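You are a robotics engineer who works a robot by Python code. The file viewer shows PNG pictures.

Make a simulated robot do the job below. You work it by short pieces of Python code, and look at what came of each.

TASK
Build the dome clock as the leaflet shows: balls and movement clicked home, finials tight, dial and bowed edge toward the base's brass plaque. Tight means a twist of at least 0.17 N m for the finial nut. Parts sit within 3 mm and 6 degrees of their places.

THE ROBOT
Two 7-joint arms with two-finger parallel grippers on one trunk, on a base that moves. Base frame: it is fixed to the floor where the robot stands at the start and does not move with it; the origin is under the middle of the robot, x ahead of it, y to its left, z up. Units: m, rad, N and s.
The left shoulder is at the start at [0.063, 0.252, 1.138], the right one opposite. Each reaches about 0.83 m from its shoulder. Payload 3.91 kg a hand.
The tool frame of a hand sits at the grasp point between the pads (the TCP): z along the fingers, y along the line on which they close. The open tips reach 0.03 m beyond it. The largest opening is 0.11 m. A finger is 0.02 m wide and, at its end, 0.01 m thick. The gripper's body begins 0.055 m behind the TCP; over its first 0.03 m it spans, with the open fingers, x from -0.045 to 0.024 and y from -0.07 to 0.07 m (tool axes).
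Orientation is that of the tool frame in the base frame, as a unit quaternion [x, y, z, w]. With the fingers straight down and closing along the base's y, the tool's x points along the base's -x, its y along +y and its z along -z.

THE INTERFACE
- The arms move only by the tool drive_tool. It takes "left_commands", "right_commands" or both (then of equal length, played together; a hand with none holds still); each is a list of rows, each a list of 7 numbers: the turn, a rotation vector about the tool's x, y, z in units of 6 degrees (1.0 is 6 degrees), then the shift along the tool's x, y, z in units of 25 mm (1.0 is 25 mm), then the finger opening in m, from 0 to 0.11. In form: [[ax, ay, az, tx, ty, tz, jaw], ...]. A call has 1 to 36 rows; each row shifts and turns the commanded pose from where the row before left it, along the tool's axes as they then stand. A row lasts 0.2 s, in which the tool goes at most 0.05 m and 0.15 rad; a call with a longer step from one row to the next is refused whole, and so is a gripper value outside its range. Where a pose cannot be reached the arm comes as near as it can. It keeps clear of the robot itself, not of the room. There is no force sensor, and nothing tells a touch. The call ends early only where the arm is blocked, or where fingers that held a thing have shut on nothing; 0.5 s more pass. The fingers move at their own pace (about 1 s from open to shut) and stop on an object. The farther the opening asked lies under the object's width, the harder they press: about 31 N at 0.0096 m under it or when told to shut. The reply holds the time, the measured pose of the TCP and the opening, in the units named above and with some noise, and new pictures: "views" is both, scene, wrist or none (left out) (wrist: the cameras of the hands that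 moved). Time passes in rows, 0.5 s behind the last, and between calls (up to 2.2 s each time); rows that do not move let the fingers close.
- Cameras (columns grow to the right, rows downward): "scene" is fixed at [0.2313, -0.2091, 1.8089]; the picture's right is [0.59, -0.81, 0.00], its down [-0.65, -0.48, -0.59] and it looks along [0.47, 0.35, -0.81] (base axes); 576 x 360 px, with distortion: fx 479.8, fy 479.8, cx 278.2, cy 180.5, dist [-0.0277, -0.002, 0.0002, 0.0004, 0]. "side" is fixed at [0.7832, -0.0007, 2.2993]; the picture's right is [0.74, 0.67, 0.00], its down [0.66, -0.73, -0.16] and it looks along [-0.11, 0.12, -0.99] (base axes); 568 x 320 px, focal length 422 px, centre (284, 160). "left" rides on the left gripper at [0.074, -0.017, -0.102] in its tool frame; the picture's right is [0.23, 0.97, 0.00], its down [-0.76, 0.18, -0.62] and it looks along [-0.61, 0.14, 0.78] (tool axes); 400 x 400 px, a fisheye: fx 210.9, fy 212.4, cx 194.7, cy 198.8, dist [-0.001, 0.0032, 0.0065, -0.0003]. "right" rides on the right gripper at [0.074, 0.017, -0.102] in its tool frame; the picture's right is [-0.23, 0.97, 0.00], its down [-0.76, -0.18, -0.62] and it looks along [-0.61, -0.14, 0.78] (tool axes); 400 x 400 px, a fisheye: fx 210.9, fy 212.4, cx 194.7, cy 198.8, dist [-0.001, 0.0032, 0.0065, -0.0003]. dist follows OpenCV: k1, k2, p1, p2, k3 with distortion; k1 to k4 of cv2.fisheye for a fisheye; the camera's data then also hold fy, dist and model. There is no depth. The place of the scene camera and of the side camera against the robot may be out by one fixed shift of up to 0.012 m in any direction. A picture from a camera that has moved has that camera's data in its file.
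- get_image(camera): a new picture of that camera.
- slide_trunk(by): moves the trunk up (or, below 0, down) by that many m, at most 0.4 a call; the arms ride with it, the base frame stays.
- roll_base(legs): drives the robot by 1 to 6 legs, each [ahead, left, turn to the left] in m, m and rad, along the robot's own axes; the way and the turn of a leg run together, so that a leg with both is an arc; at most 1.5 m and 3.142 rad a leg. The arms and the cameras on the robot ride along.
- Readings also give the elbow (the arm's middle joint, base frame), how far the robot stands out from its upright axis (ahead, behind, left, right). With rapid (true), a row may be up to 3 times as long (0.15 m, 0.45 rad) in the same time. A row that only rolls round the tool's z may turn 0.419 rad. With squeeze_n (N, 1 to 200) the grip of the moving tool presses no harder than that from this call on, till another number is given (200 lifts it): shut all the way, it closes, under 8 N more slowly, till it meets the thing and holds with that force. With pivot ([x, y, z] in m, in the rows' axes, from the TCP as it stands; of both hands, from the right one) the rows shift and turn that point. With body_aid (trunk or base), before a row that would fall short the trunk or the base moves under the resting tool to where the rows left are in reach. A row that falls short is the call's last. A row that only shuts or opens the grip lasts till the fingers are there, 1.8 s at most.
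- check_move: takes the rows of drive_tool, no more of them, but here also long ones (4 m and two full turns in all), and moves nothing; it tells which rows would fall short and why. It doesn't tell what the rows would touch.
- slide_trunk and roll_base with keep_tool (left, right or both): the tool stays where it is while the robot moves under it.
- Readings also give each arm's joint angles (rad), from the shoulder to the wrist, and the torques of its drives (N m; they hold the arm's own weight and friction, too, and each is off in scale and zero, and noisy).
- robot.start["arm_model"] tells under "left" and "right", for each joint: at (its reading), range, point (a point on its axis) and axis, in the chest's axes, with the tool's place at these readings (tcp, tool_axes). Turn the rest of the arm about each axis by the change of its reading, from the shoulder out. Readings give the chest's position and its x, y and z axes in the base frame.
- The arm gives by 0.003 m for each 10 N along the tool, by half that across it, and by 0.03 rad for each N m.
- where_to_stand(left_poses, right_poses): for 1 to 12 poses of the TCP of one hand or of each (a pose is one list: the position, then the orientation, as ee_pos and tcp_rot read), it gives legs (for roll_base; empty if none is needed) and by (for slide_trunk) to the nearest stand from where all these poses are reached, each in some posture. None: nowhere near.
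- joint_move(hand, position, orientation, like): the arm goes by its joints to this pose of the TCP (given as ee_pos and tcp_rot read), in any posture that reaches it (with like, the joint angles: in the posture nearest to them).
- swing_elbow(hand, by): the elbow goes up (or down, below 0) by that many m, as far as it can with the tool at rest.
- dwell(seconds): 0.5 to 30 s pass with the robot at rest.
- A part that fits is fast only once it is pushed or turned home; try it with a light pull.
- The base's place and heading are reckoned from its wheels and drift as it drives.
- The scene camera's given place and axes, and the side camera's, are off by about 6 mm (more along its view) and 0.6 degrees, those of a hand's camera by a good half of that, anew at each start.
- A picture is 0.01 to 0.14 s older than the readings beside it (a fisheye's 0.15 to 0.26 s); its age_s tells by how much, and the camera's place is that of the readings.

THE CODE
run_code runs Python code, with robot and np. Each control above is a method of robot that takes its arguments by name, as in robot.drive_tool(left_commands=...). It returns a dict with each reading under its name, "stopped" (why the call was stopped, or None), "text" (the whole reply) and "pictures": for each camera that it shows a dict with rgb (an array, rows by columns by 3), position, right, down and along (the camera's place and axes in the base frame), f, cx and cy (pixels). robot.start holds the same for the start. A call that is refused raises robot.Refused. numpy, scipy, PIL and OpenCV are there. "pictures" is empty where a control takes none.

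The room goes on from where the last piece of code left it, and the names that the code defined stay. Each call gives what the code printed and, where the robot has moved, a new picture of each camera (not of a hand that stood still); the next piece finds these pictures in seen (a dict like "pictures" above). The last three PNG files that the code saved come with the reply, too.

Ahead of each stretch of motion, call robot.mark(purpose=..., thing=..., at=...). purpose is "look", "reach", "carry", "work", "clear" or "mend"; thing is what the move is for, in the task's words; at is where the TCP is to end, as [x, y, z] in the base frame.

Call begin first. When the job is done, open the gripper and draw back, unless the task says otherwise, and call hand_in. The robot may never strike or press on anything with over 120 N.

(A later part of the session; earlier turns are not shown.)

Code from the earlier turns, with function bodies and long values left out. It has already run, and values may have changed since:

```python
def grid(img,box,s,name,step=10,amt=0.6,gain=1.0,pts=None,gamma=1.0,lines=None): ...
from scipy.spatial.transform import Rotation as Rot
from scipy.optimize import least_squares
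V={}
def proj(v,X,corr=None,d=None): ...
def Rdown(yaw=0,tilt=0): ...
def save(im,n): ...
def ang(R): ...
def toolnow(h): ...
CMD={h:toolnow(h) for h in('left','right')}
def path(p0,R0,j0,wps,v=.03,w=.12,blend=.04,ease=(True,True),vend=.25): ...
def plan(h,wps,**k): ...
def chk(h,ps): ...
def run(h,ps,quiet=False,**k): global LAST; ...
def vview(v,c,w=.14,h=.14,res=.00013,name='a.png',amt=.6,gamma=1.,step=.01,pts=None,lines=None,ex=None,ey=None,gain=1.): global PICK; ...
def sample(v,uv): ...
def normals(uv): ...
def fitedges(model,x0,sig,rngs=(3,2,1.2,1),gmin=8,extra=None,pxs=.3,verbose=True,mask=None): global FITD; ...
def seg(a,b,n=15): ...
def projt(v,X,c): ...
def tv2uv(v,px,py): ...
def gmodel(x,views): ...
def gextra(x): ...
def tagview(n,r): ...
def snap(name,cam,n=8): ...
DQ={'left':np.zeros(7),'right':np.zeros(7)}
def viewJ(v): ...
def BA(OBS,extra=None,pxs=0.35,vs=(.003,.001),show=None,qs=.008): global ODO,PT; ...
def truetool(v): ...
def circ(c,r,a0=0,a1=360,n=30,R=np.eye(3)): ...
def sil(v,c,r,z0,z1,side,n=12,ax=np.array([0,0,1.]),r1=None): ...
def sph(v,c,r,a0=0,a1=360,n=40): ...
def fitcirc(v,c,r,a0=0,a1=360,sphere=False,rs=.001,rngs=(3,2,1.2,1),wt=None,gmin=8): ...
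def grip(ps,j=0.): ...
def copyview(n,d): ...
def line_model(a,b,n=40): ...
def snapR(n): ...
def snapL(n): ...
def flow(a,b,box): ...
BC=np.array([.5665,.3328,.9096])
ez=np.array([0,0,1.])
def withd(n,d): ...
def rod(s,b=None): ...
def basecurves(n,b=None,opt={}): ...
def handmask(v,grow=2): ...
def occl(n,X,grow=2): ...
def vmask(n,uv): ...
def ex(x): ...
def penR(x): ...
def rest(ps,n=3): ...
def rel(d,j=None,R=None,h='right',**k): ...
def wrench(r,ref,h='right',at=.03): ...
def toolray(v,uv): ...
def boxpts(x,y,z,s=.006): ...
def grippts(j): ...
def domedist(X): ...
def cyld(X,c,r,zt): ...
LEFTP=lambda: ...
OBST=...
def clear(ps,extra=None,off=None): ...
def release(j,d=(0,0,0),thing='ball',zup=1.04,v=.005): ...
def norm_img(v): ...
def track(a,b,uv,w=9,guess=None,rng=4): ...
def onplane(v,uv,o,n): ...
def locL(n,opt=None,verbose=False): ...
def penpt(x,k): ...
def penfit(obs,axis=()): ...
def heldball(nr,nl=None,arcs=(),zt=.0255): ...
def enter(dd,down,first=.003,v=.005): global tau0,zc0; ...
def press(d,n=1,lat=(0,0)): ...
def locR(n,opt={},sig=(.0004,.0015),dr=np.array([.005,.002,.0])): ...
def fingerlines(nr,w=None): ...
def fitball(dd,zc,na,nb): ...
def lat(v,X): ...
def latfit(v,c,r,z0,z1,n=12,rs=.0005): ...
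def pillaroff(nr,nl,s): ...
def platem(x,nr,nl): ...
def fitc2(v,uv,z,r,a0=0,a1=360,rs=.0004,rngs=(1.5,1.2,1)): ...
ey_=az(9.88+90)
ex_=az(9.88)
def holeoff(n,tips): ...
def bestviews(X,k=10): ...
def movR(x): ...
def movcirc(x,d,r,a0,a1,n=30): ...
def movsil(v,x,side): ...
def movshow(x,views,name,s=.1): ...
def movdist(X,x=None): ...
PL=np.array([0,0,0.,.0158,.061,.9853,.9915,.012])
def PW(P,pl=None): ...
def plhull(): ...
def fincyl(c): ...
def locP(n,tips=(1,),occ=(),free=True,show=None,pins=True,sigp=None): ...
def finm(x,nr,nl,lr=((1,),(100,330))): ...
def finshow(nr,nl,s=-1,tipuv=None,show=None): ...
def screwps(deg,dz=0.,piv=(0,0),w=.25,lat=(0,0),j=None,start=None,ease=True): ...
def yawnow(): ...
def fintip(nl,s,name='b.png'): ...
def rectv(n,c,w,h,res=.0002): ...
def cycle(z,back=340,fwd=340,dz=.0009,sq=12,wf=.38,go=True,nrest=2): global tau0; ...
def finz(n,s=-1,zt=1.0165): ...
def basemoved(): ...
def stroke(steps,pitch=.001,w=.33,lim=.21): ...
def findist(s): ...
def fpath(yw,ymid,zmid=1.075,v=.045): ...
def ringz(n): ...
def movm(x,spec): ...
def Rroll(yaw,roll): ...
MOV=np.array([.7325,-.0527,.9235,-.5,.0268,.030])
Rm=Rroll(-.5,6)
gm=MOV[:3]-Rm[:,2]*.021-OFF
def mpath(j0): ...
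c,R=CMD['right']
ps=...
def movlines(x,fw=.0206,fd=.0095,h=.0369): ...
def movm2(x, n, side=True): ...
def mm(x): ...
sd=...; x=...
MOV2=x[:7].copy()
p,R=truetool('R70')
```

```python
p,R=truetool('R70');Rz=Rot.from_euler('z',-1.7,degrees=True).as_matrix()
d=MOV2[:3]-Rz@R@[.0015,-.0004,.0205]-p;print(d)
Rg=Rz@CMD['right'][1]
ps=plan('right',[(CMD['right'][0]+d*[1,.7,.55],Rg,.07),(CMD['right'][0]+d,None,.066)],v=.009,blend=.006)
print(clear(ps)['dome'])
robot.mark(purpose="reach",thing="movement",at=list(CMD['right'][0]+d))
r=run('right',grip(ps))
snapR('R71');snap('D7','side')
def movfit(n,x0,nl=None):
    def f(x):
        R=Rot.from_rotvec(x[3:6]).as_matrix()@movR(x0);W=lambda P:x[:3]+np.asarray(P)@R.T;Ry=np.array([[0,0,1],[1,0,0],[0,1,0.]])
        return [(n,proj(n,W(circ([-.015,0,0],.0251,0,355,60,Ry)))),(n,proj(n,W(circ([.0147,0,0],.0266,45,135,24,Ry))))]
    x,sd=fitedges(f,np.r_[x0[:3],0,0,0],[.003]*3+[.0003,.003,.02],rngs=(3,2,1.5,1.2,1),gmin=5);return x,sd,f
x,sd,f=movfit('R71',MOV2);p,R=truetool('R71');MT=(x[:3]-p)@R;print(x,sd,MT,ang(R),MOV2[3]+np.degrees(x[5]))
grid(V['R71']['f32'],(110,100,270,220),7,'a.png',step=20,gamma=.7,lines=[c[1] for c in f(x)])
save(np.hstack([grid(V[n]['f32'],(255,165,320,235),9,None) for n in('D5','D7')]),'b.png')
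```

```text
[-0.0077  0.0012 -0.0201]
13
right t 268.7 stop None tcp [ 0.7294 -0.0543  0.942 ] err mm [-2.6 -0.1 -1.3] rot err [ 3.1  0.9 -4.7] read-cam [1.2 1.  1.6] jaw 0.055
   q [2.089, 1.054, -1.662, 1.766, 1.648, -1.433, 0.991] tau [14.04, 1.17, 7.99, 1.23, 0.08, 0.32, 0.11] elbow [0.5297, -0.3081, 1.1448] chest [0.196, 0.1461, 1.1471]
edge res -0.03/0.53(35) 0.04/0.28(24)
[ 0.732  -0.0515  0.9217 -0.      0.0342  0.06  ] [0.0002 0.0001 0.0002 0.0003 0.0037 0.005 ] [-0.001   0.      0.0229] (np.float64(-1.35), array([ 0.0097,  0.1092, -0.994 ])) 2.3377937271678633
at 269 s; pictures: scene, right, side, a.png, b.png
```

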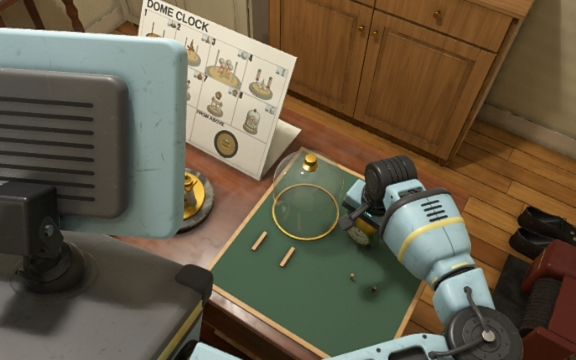

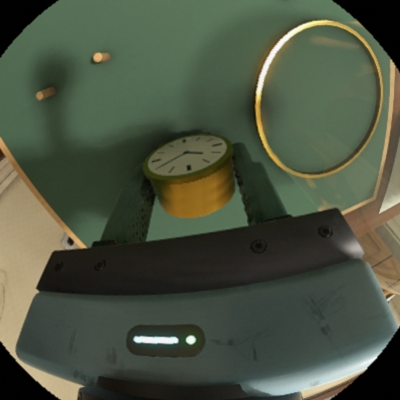

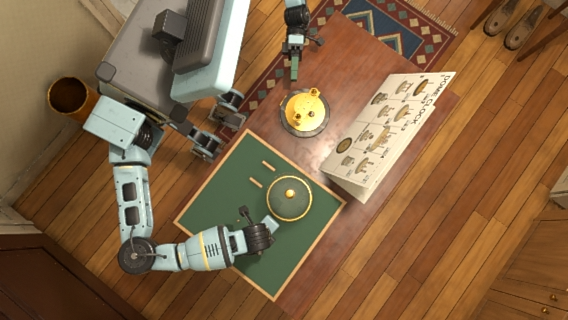

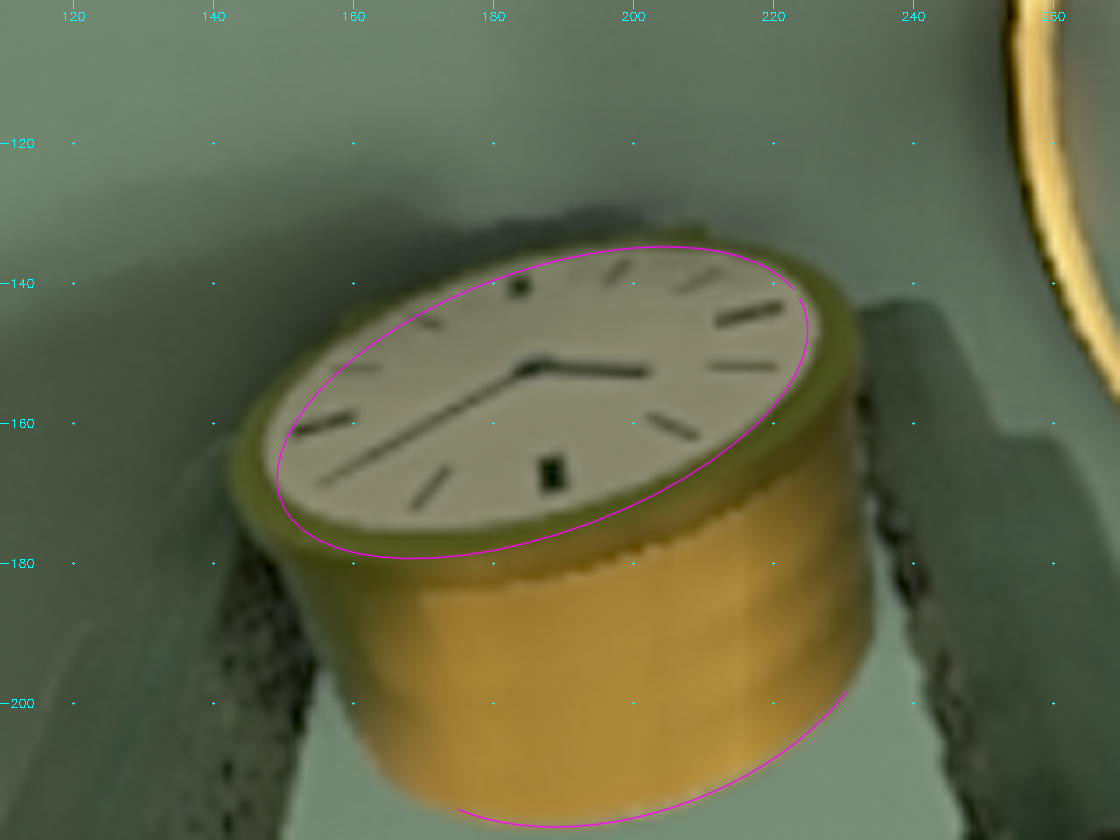

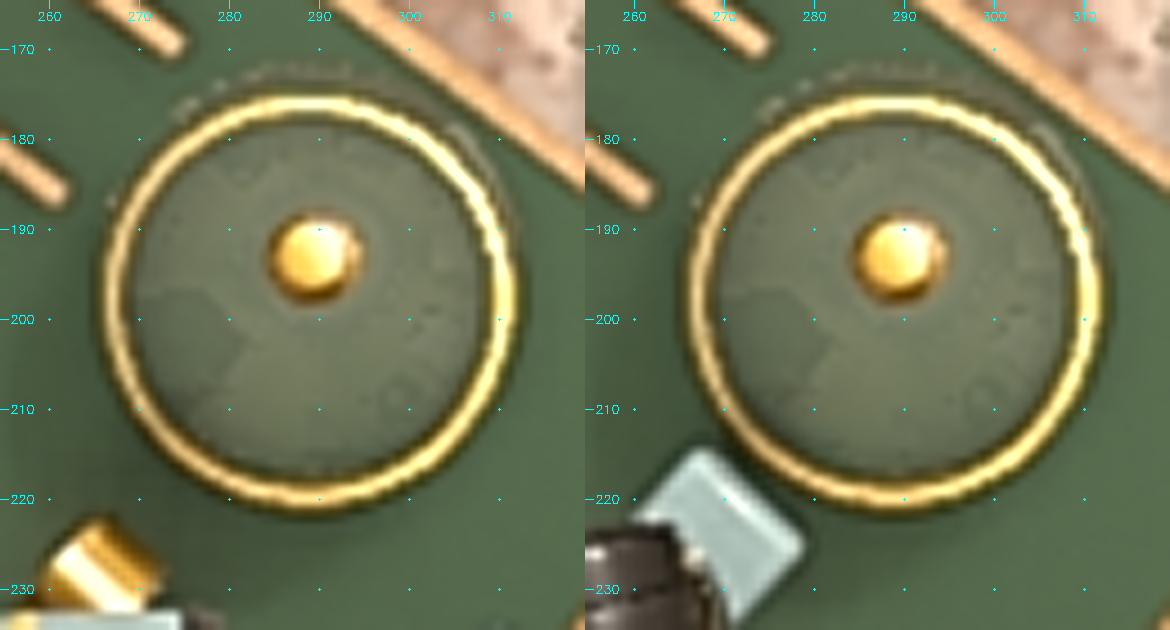

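```python
def blob(n,uv,r=4.5):
    im=V[n]['f32'].mean(2);uv=np.array(uv,float)
    for k in range(4):
        yy,xx=np.mgrid[:400,:400];m=np.hypot(xx-uv[0],yy-uv[1])<r;bg=np.percentile(im[m],80);w=np.maximum(bg*.85-im,0)*m;uv=np.array([(w*xx).sum(),(w*yy).sum()])/w.sum()
    return uv
Ry=np.array([[0,0,1],[1,0,0],[0,1,0.]])
MK=lambda rm:np.array([[-.0152,0,rm],[-.0152,0,-rm],[-.0152,rm,0],[-.0152,-rm,0]])
def marks(n,uvs): return np.array([blob(n,uv,r) for uv,r in zip(uvs,(3.6,2.2,5.5,5.5))])
def movfit(n,c0,yaw0,uvs,rm=None):
    U=marks(n,uvs);R0=movR([0,0,0,yaw0])
    Wf=lambda x,P:x[:3]+np.asarray(P)@(Rot.from_rotvec(x[3:6]).as_matrix()@R0).T
    pr=lambda x:((proj(n,Wf(x,MK(x[6])))-U)/.3).ravel()
    x0=np.r_[c0,0,0,0,rm or .0195];sg=np.array([.003]*3+[.03,.01,.03,.00002 if rm else .001])
    if rm: x0=least_squares(lambda x:np.r_[pr(x),(x-x0)/sg],x0,x_scale=sg).x
    f=lambda x:[(n,proj(n,Wf(x,circ([-.015,0,0],.0251,0,355,60,Ry)))),(n,proj(n,Wf(x,circ([.0147,0,0],.0266,45,135,24,Ry))))]
    x,sd=fitedges(f,x0,sg,rngs=(1.2,1,1),gmin=5,extra=lambda x:np.tile(pr(x),6));Rw=Rot.from_rotvec(x[3:6]).as_matrix()@R0
    p,R=truetool(n);print(n,'centre',x[:3],'euler zyx',Rot.from_matrix(Rw).as_euler('ZYX',degrees=True).round(2),'rm',x[6],'in tool',(x[:3]-p)@R,'res',(pr(x)*.3).round(2))
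    return x[:3],Rw,x[6],f(x)
c70,R70_,rm,_=movfit('R70',MOV2[:3],-1.1,[(184.9,139.3),(181.6,121.5),(211.2,123),(155.9,136.3)])
UV71=[(188.3,167.3),(183.6,140.6),(216.6,144.3),(155.8,160.1)]
c71,R71_,_,C=movfit('R71',MOV2[:3],-1.1,UV71,rm)
grid(V['R71']['f32'],(110,100,270,220),7,'a.png',step=20,gamma=.7,lines=[c[1] for c in C])
```

```text
edge res 0.02/0.19(60) 0.03/0.22(24)
R70 centre [ 0.732  -0.0522  0.9251] euler zyx [-1.17  0.04 -0.08] rm 0.019795562576831943 in tool [ 0.0091 -0.0014  0.0408] res [-0.02 -0.17 -0.03 -0.47  0.05  7.12  4.16  5.38]
edge res 0.02/0.25(60) -0.04/0.16(24)
R71 centre [ 0.7297 -0.052   0.9243] euler zyx [-1.68 -0.06 -0.11] rm 0.01957961924956547 in tool [ 0.0012 -0.0003  0.0202] res [ 0.01 -0.22  0.01 -0.28  0.02 -0.14 -0.14 -0.15]
at 269 s; pictures: a.png
```

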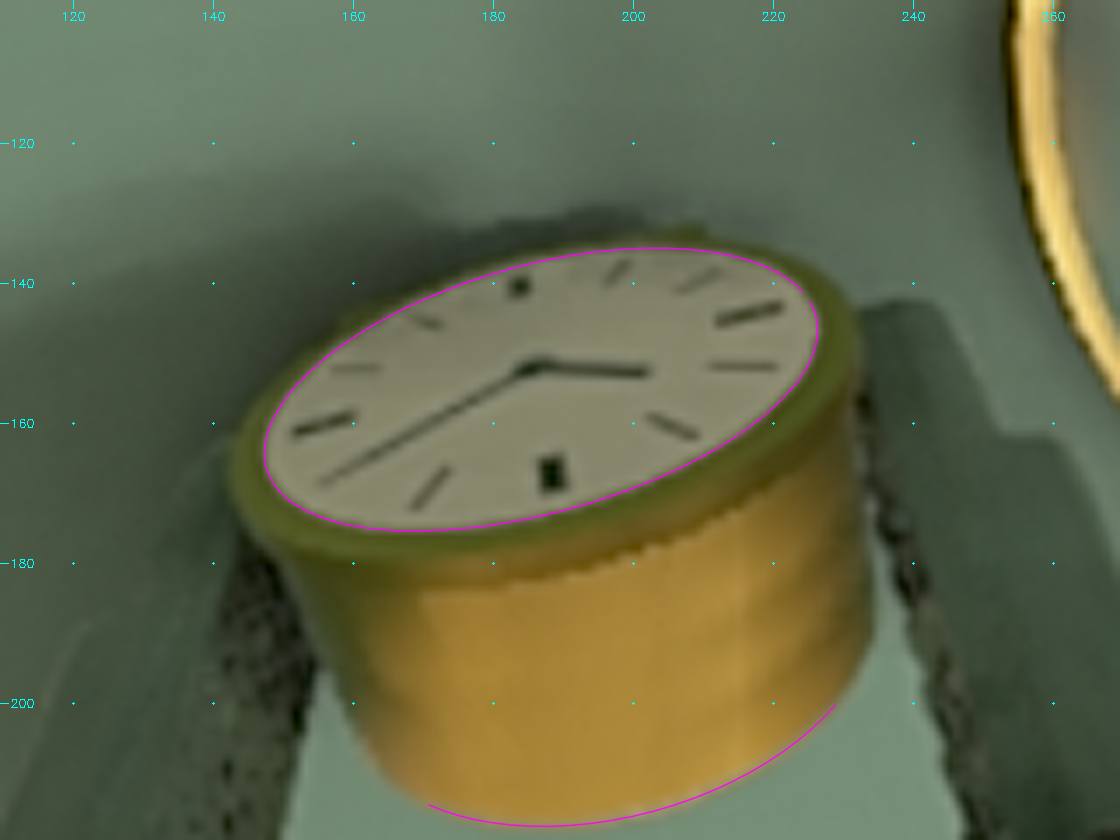

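```python
p,R=truetool('R71');MT=(c71-p)@R;MR=R.T@R71_
MP=np.vstack([circ([d,0,0],.0285,0,345,24,Ry) for d in(-.015,0,.015)]+[boxpts((-.012,.012),(-.021,.021),(-.0375,-.028))])@MR.T+MT
c,Rc=CMD['right'];Rp=Rot.from_euler('z',11.5,degrees=True).as_matrix()@Rc
gp=PW([0,0,.9857+.037])-Rp@MT-[0,-.0012,.002]
ps=plan('right',[(c+[0,-.008,.05],None,None),(c+[-.02,-.02,.225],None,None),(np.array([.625,.19,1.175]),Rp,None),(gp+ez*.07,None,None),(gp+ez*.018,None,None)],v=.045,w=.148,blend=[.02,.08,.06,.03],vend=.3)
print(gp,chk('right',ps),clear(ps,MP),[clear([q],MP)['dome'] for q in ps])
```

```text
[0.5685 0.3322 1.0408] (18, 'every row is in reach') {'dome': 19, 'rodL': 24, 'rodR': 24, 'stem': 28, 'left': 72, 'mov': 0, 'leaf': 159, 'pilL': 20, 'pilR': 21, 'plate': 18, 'finR': 15, 'finL': 14} [19, 36, 43, 55, 69, 78, 67, 44, 46, 56, 81, 101, 124, 150, 181, 200, 190, 182]
at 269 s; pictures: scene, side
```

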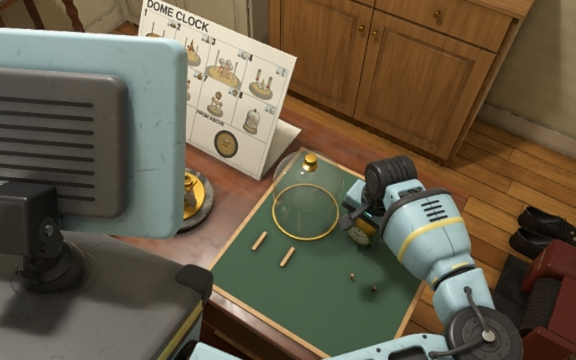

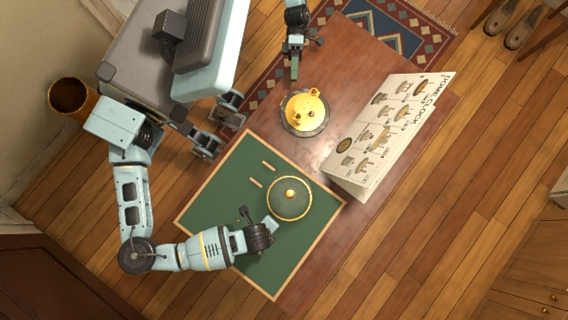

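```python
robot.mark(purpose="carry",thing="movement",at=list(gp))
r=run('right',rest(ps,2));OBST.pop('mov')
snapR('R72');snapL('L72');locL('L72')
grid(V['R72']['f32'],(80,50,320,250),5,'a.png',step=20,gamma=.8)
vview('L72',BC*[1,1,0]+[0,0,1.02],.11,.11,.00011,'b.png',step=.01,gamma=.7)
```

```text
right t 272.8 stop None tcp [0.5667 0.332  1.059 ] err mm [-1.8 -0.2  0.2] rot err [-1.8  2.4 -3. ] read-cam [ 0.9  1.8 -0.4] jaw 0.055
   q [2.321, 0.037, -1.581, 1.48, 1.861, -1.492, 1.529] tau [17.27, 4.11, 7.93, -0.61, 0.12, 0.23, 0.09] elbow [0.5855, 0.0057, 1.2291] chest [0.1961, 0.1463, 1.1469]
L72 dev [-0.1 -0.1 -0.3  0.  -0.2 -0. ] n 9 rms 0.03
at 273 s; pictures: scene, right, side, a.png, b.png
```

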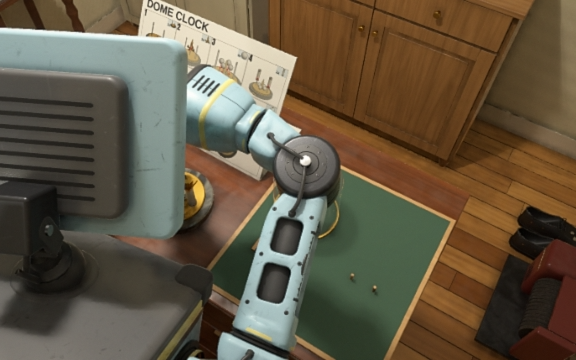

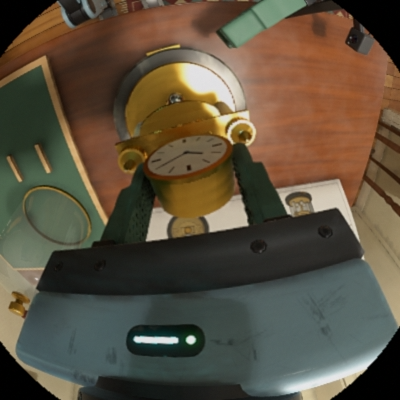

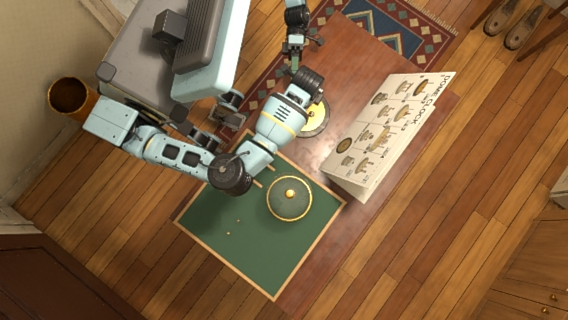

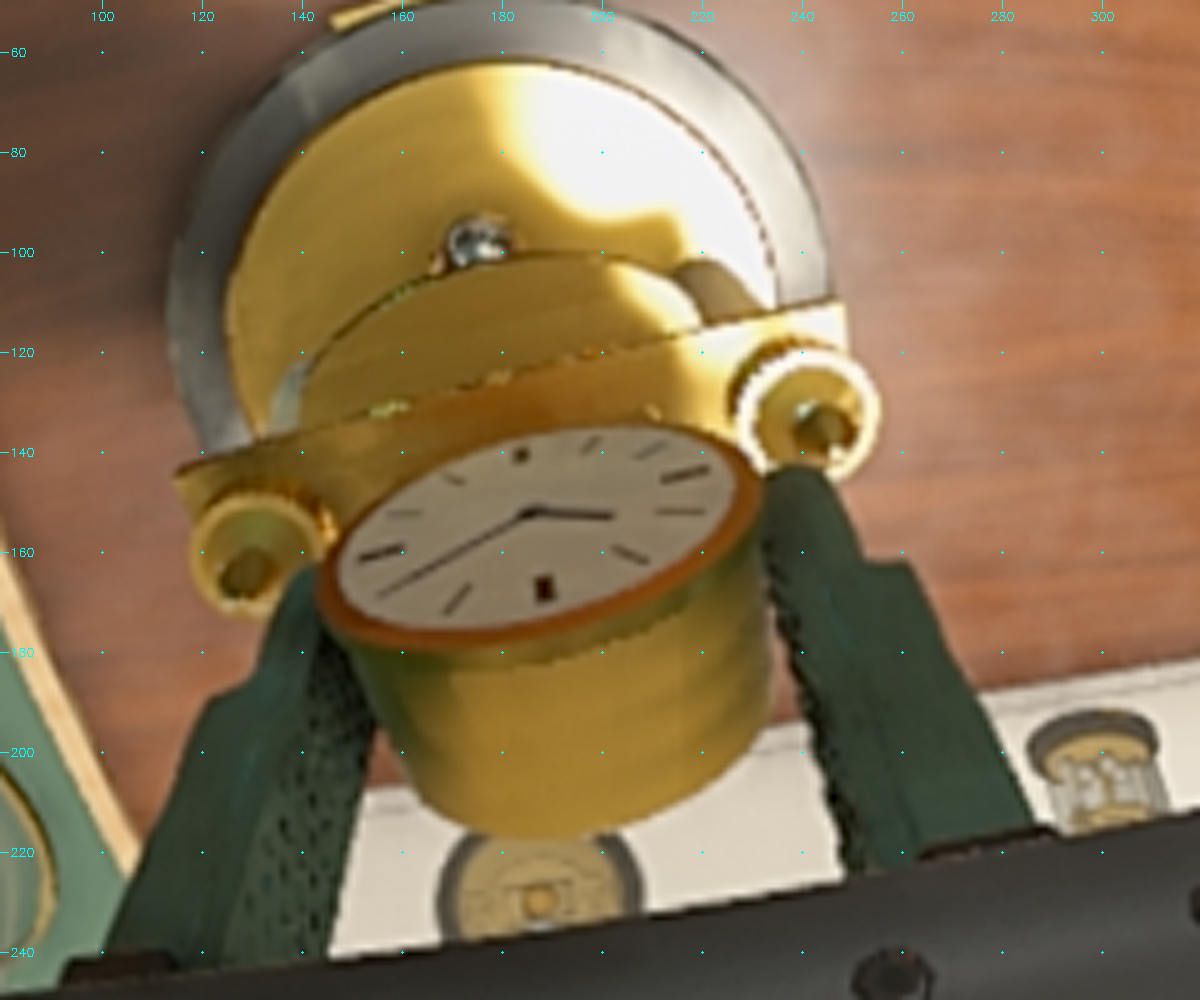

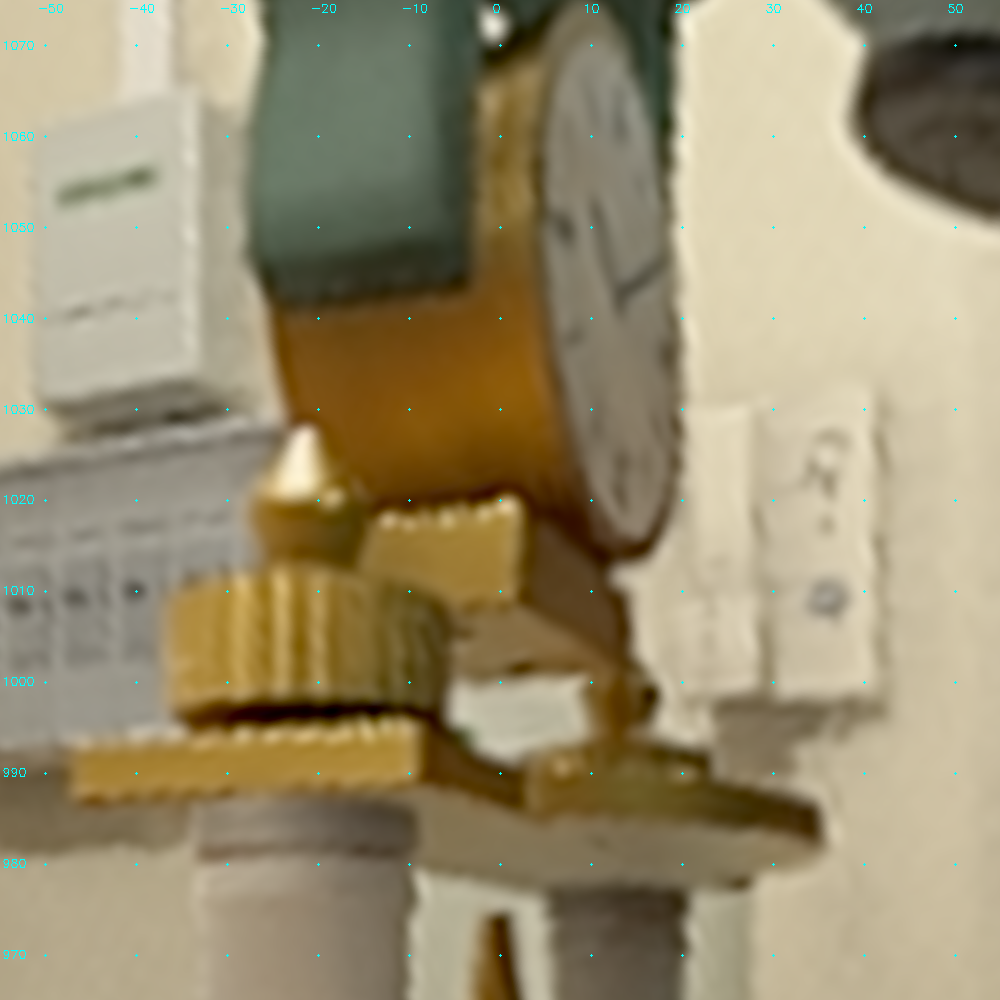

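```python
n='R72';v=V[n];d0=viewJ(v)@DQ['right']+np.r_[.005,.002,0,-.001,.001,.0005]
ur=[fitc2(n,uv,.9988,.0122,a0=a0,a1=a1,rngs=(1.5,1.2,1))[1:] for uv,a0,a1 in(((241,132.3),20,320),((130.7,160.2),110,400))];print(ur)
p,R=truetool(n);v['mask']=handmask(v);occl(n,p+MP@R.T)
for s in(1,-1): occl(n,fincyl(rod(s)*[1,1,0]+ez*.987))
m1=v['mask'].copy()
for X in plhull(): occl(n,X)
for s in(1,-1): occl(n,np.vstack([circ(rod(s)*[1,1,0]+ez*z,.0105) for z in(.9096,.98)]))
def model(x):
    w=withd(n,x[:6]);pl=np.r_[x[6:9],PL[3:]];hw,hl,zt=.0158,.0606,.9855
    return [(w,proj(w,PW(P,pl))) for P in(seg([-hw,-.058,zt],[-hw,.058,zt],50),seg([-.015,hl,zt],[-.009,hl,zt],5),seg([-.015,-hl,zt],[-.007,-hl,zt],5))]+basecurves(w,None,dict(rods=(),tips=()))
x,sd=fitedges(model,np.r_[d0,PL[:3],.9988],[.0004]*3+[.0015]*3+[.0002,.0002,.003,.0003],mask=lambda w,uv:1. if len(uv)<=50 else vmask(w,uv),rngs=(2.5,2,1.5,1.2),pxs=.6,extra=lambda x:np.concatenate([np.tile((x[:3]-d0[:3])/.006,40),np.tile((x[9:]-.9988)/.002,40)]+[np.tile((proj(withd(n,x[:6]),rod(s)*[1,1,0]+ez*x[9])-u_[1])/.6,40) for s,u_ in zip((1,-1),ur)]))
v['d']=x[:6];p,R=truetool(n);print(((x[:6]-d0)*1000).round(1),x[6:]*1000,p,(p-CMD['right'][0])*1000)
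c72,R72_,_,C=movfit(n,p+R@MT,10,UV71,rm)
foot=c72-R72_[:,2]*.037;o=foot-PW([0,0,0]);print('foot off (ex,ey)',o@ex_*1000,o@ey_*1000,foot)
grid(V[n]['f32'],(100,50,270,220),6,'a.png',step=20,gamma=.8,lines=[c[1] for c in model(x)+C],pts=[proj(n,rod(s)*[1,1,0]+ez*z) for s in(1,-1) for z in(.9988,1.0137)])
H=[foot+R72_[:,1]*s*.01195 for s in(1,-1)];Pn=[PW([0,s*.01195,.992]) for s in(1,-1)]
a=vview('L72',BC*[1,1,0]+[0,0,1.003],.04,.04,.00007,'b.png',step=.005,gamma=.7,pts=H+Pn)
b=vview('L59',BC*[1,1,0]+[0,0,1.003],.04,.04,.00007,'b.png',step=.005,gamma=.7,pts=Pn)
c_=vview('L72',BC*[1,1,0]+[0,0,1.003],.04,.04,.00007,'b.png',step=.005,gamma=.7)
d_=vview('L72',BC*[1,1,0]+[0,0,1.04],.08,.08,.00014,'b.png',step=.01,gamma=.7,lines=[c72+circ([-.015,0,0],.0251,0,360,60,Ry)@R72_.T],pts=c72+MK(rm)@R72_.T)
save(np.vstack([np.hstack([a,b]),np.hstack([c_,d_])]),'b.png')
```

```text
[(np.float64(0.012581802997723483), array([241.3844, 133.617 ])), (np.float64(0.012387261275618507), array([131.3017, 161.5656]))]
edge res -0.07/0.55(45) 0.23/0.09(5) -0.29/0.53(5) 0.01/0.30(60) 0.02/0.46(44)
[ 0.   0.1 -0.   0.3  0.6  1.3] [  0.2698  -0.3476 -13.7201 998.8056] [0.5688 0.3321 1.0604] [ 0.3318 -0.0699  1.6003]
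edge res -0.05/0.20(60) 0.02/0.26(23)
R72 centre [0.5674 0.3338 1.0401] euler zyx [10.    0.47 -0.1 ] rm 0.019630234413630154 in tool [ 0.0011 -0.0003  0.0204] res [-0.01 -0.14 -0.07 -0.3   0.05 -0.15 -0.1  -0.21]
foot off (ex,ey) 0.33558593159321226 1.044153110660036 [0.5671 0.3337 1.0031]
at 273 s; pictures: a.png, b.png
```

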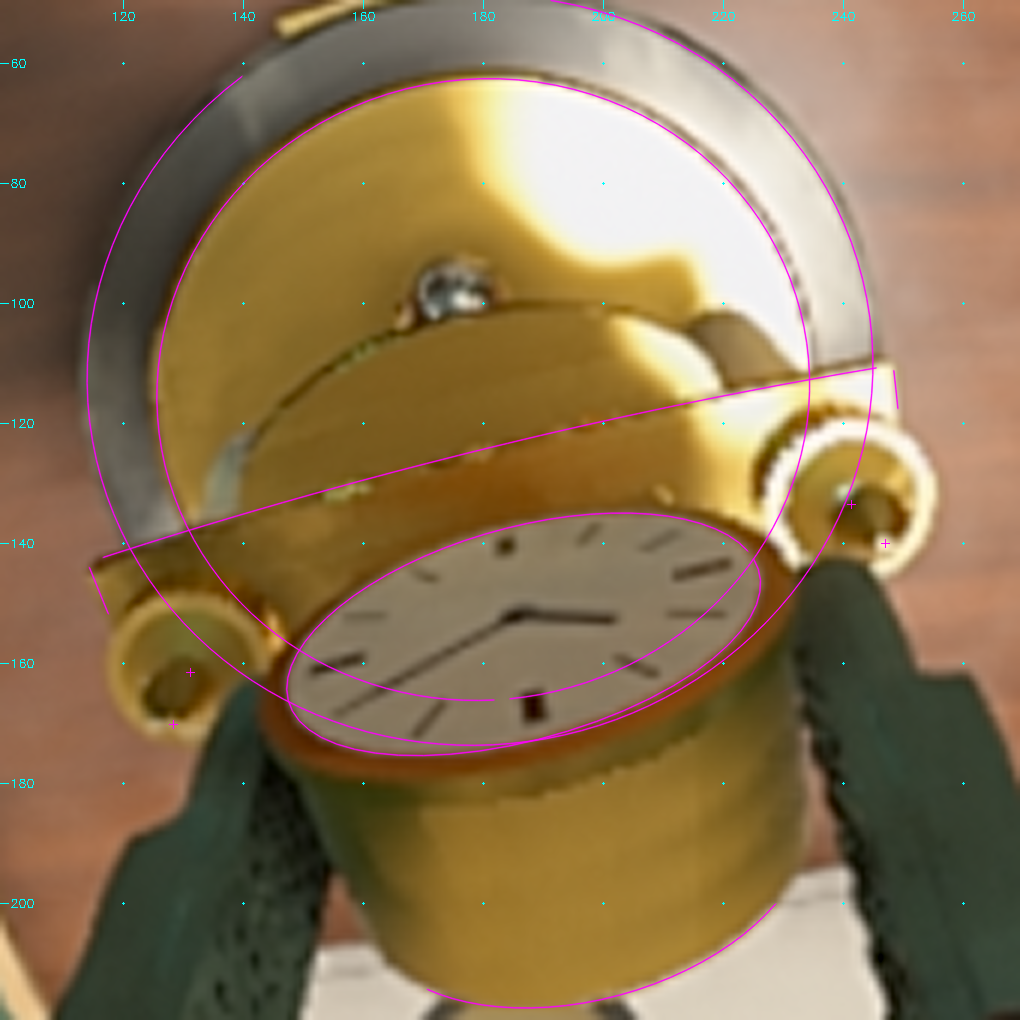

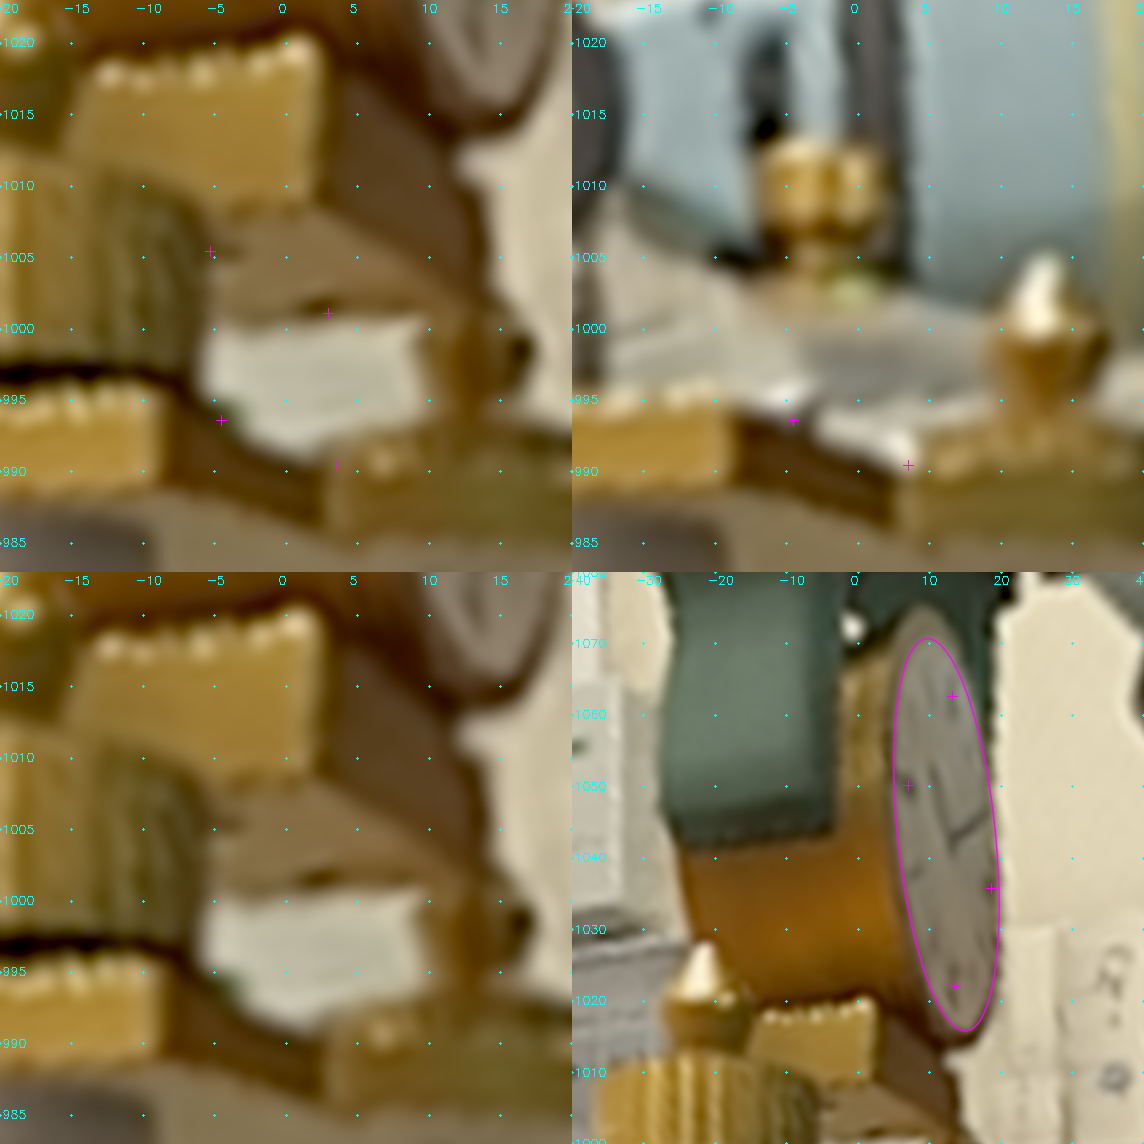

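```python
dd=-.0001*ex_-.001*ey_
F,dz=enter(dd[:2],.0145,first=.005)
snapR('R73');snapL('L73');locL('L73')
grid(V['R73']['f32'],(80,50,320,250),5,'a.png',step=20,gamma=.8)
vview('L73',BC*[1,1,0]+[0,0,1.02],.11,.11,.00011,'b.png',step=.01,gamma=.7)
```

```text
right t 274.2 stop None tcp [0.5683 0.3305 1.0459] err mm [-0.3 -0.6  1.6] rot err [-1.7  2.2 -5.1] read-cam [-1.1  2.2 -1.3] jaw 0.055
   q [2.299, 0.042, -1.595, 1.496, 1.84, -1.475, 1.534] tau [16.83, 4.35, 7.81, -0.6, -0.05, 0.42, 0.11] elbow [0.5843, 0.0064, 1.2234] chest [0.196, 0.1462, 1.1469]
F [-0.6 -1.   0.9] went 0.013081278358392678
L73 dev [-0.4 -0.2 -0.2  0.1 -0.1 -0.1] n 9 rms 0.19
at 274 s; pictures: scene, right, side, a.png, b.png
```

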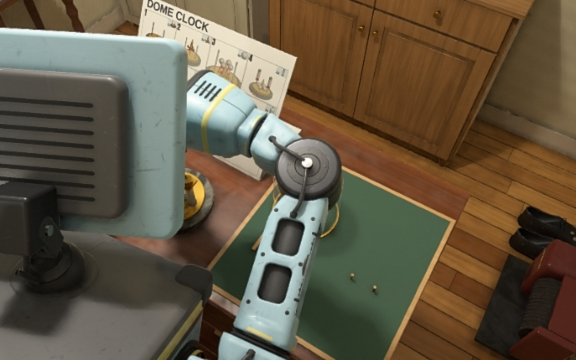

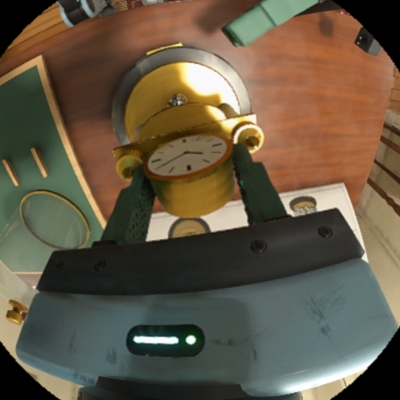

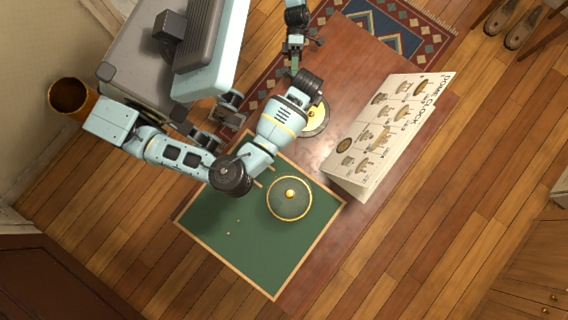

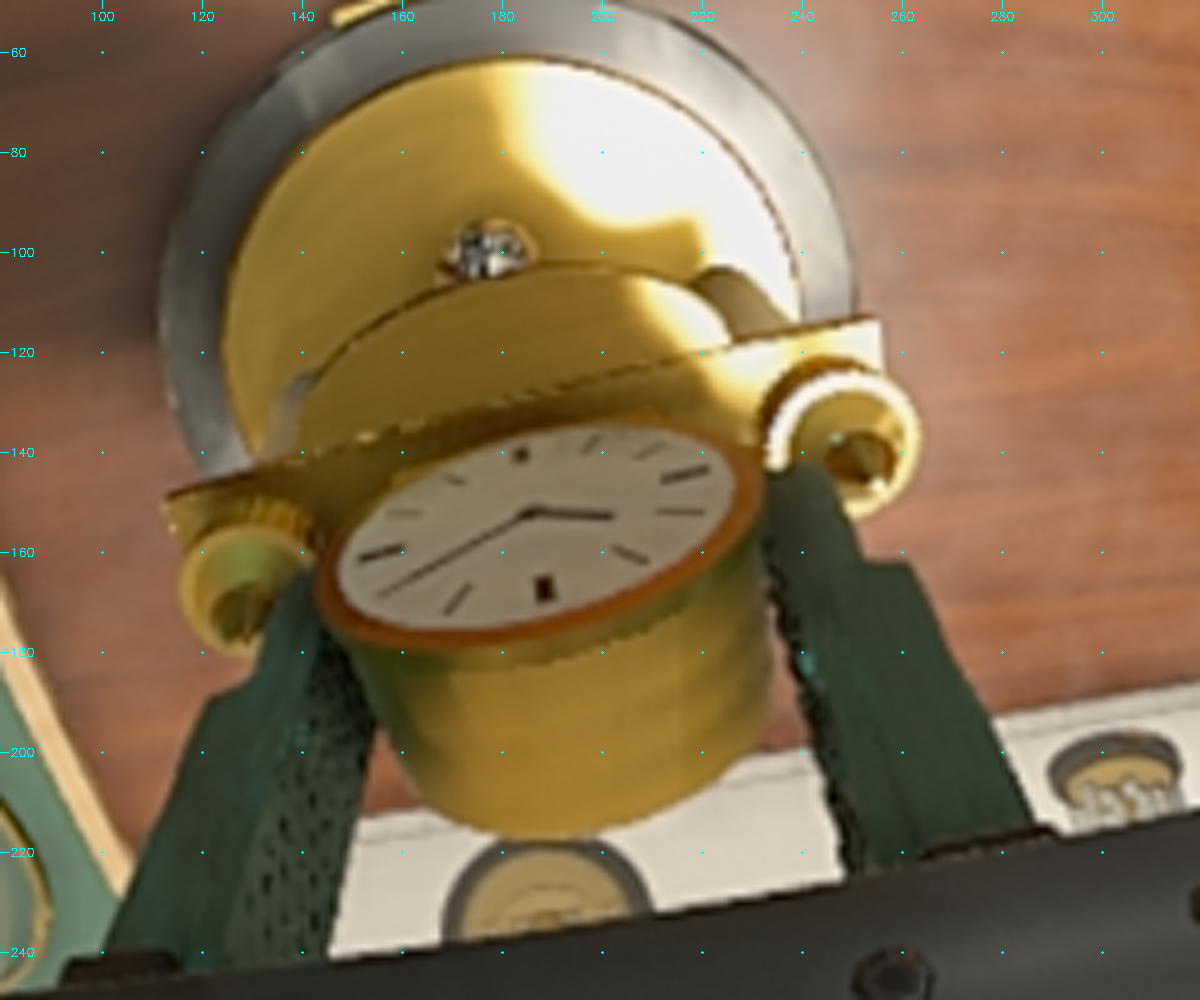

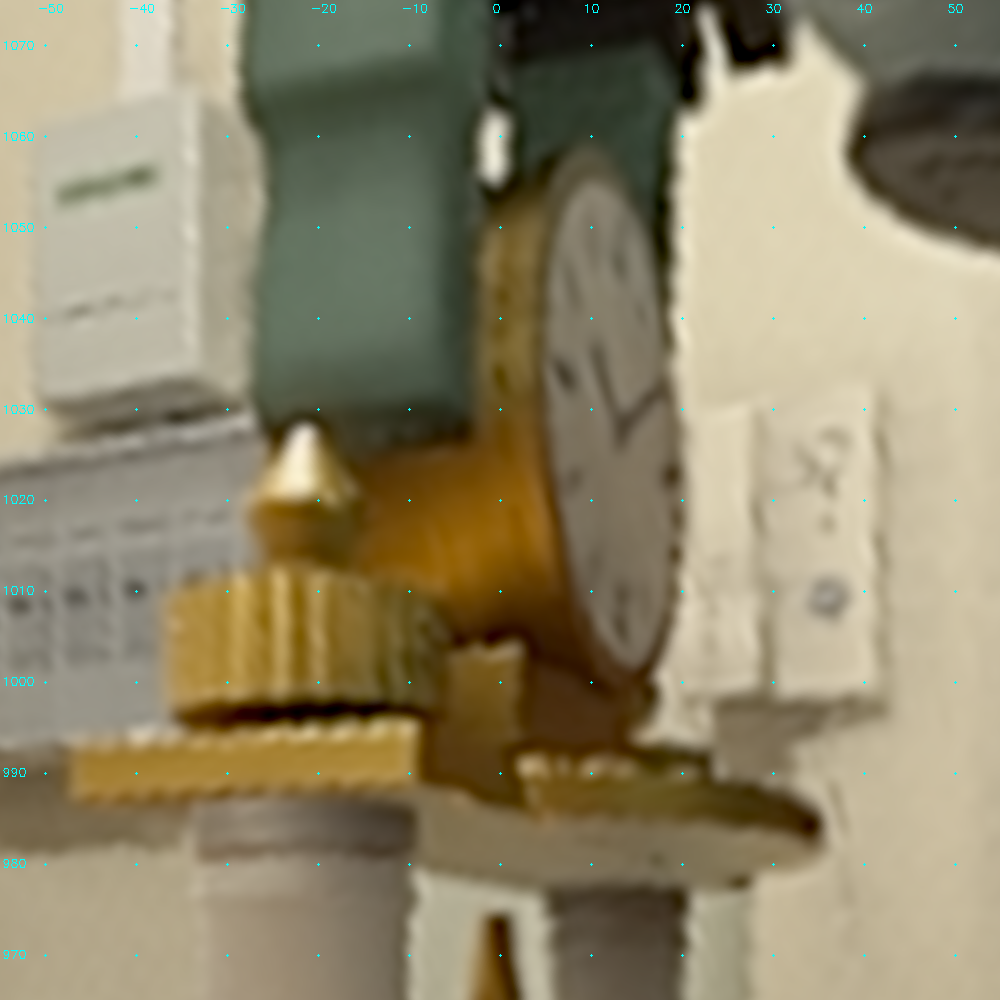

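```python
def movz(nl,z0):
    def f(x): return [(nl,proj(nl,PW([0,0,0])+x[0]*ex_+ez*x[1]+circ([-.015,0,0],.0251,0,355,60,Ry)@R72_.T))]
    x,sd=fitedges(f,[0,z0],[.002,.002],rngs=(2,1.5,1.2,1),gmin=5,verbose=False);print(nl,'drum z %.4f ex %.1f'%(x[1],x[0]*1000),'ring',ringz(nl));return x
movz('L72',1.04);movz('L73',1.026)
robot.mark(purpose="work",thing="movement",at=list(CMD['right'][0]-ez*.004))
F,dz=press(.0115,n=2)
snapR('R74');snapL('L74');locL('L74');movz('L74',1.0235)
grid(V['R74']['f32'],(80,50,320,250),5,'a.png',step=20,gamma=.8)
vview('L74',BC*[1,1,0]+[0,0,1.02],.11,.11,.00011,'b.png',step=.01,gamma=.7)
```

```text
L72 drum z 1.0404 ex 0.7 ring 990.51
L73 drum z 1.0259 ex 0.6 ring 990.56
right t 275.9 stop None tcp [0.5679 0.3312 1.0417] err mm [-0.6 -0.   9. ] rot err [ 5.5  2.  -3.8] read-cam [-0.3  1.1 -0. ] jaw 0.055
   q [2.306, 0.047, -1.613, 1.504, 1.847, -1.45, 1.534] tau [10.73, 1.66, 2.55, 1.02, -0.03, 0.07, 0.08] elbow [0.5847, 0.0041, 1.2246] chest [0.1957, 0.1459, 1.1473]
F [-0.3 -1.3 16.7] went 0.017217745550395014
L74 dev [-0.1 -0.2  0.3 -0.   0.7  0.5] n 9 rms 0.09
L74 drum z 1.0223 ex -0.1 ring 990.52
at 276 s; pictures: scene, right, side, a.png, b.png
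```

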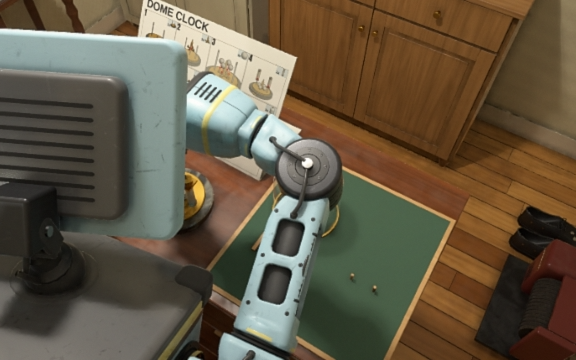

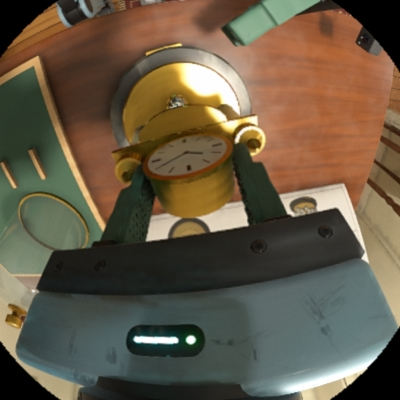

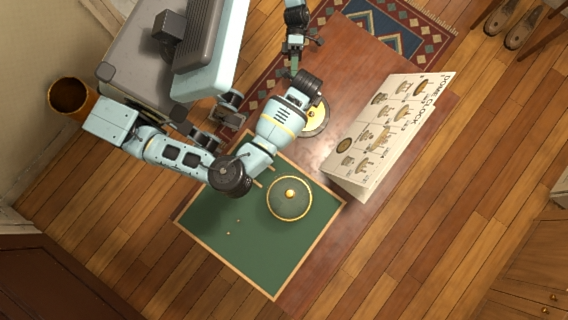

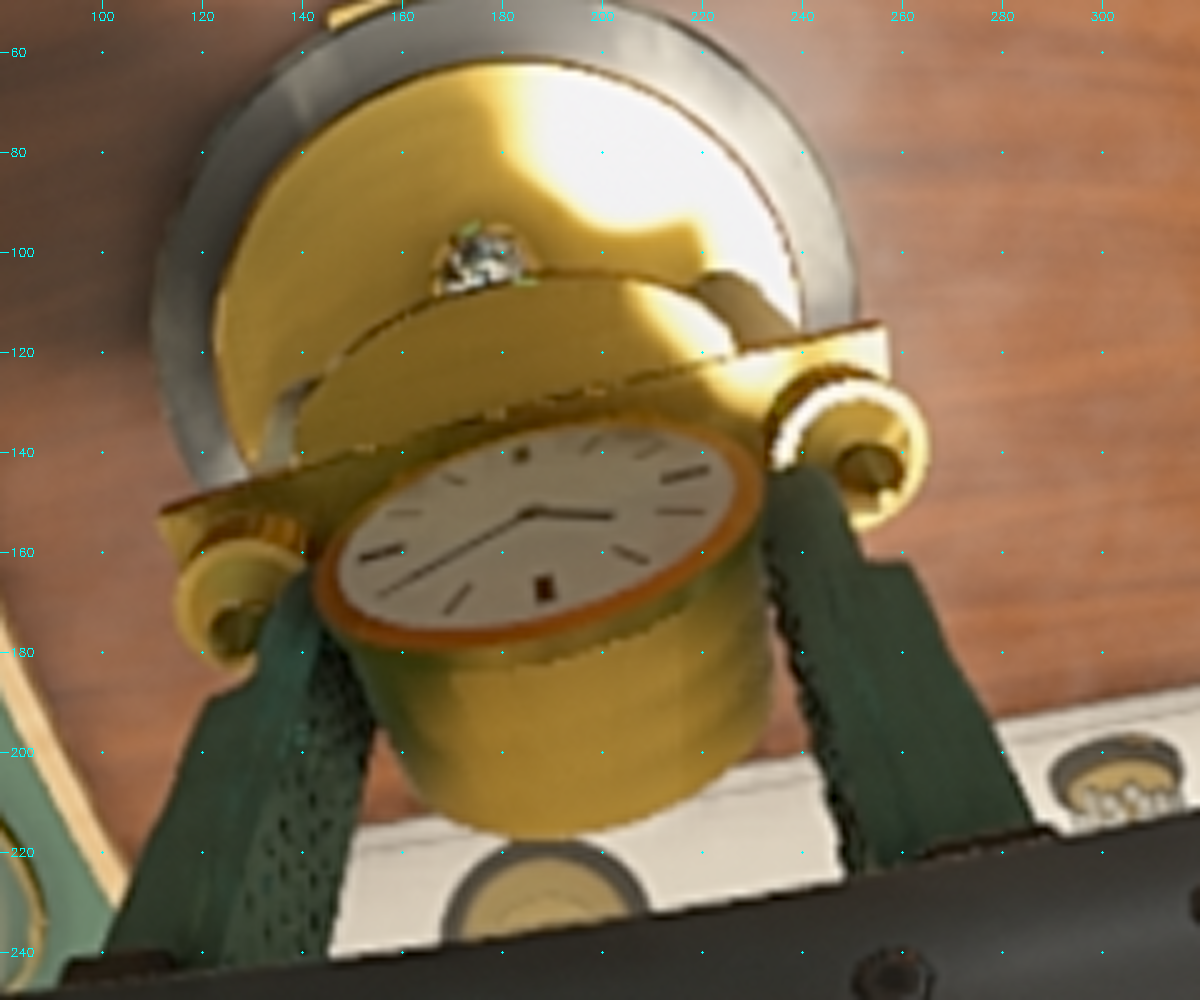

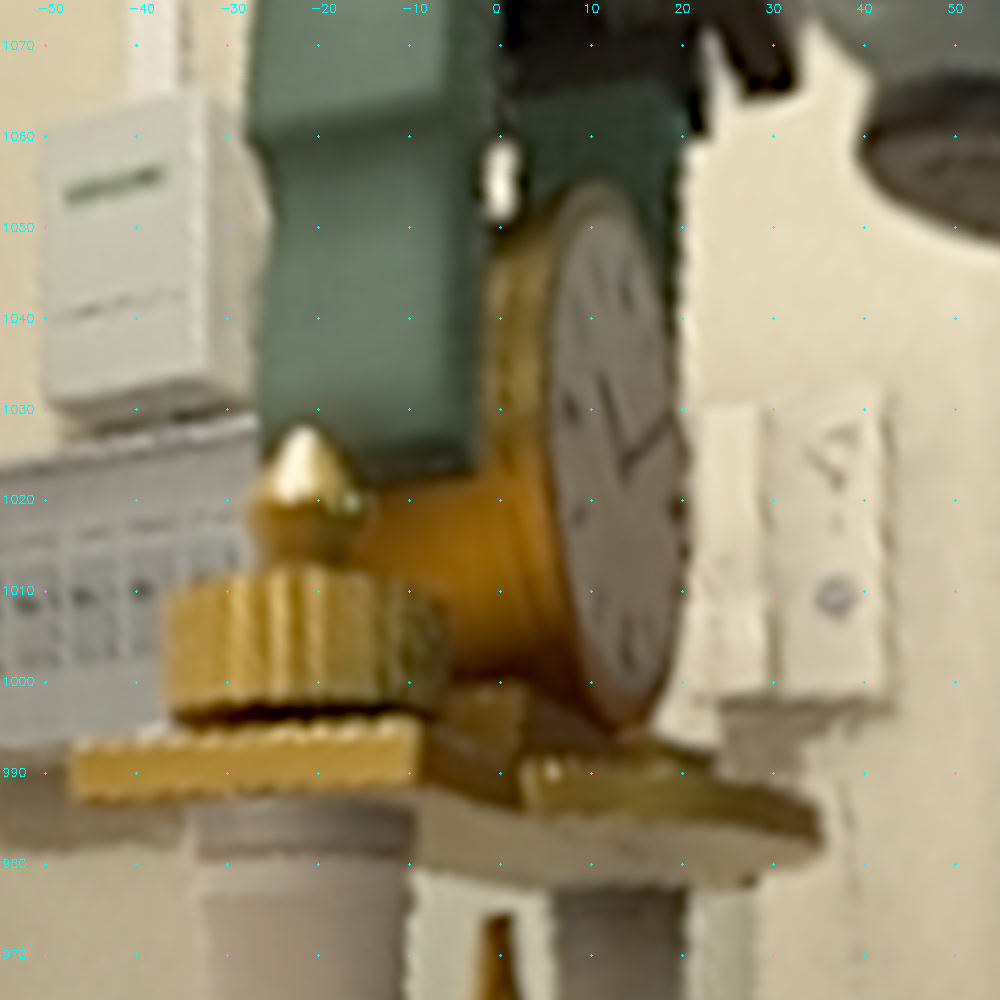

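```python
F,dz=press(-.0108,n=2)
snapR('R75');snapL('L75');locL('L75');movz('L75',1.0235)
vview('L75',BC*[1,1,0]+[0,0,.98],.2,.2,.0002,'b.png',step=.01,gamma=.7)
```

```text
right t 277.7 stop None tcp [0.5678 0.3311 1.0445] err mm [-0.7 -0.1  0.9] rot err [-1.   0.6 -2.7] read-cam [-0.3  1.9  1.7] jaw 0.055
   q [2.311, 0.042, -1.607, 1.499, 1.85, -1.463, 1.534] tau [17.04, 3.19, 8.31, -0.68, 0.07, 0.32, 0.1] elbow [0.5838, 0.0056, 1.2281] chest [0.1954, 0.1473, 1.1469]
F [-0.1 -0.5 -0.3] went 0.014460831936800256
L75 dev [-0.1 -0.2  0.1  0.7  0.2 -0.1] n 9 rms 0.37
L75 drum z 1.0257 ex 0.1 ring 990.46
at 278 s; pictures: scene, right, side, b.png
```

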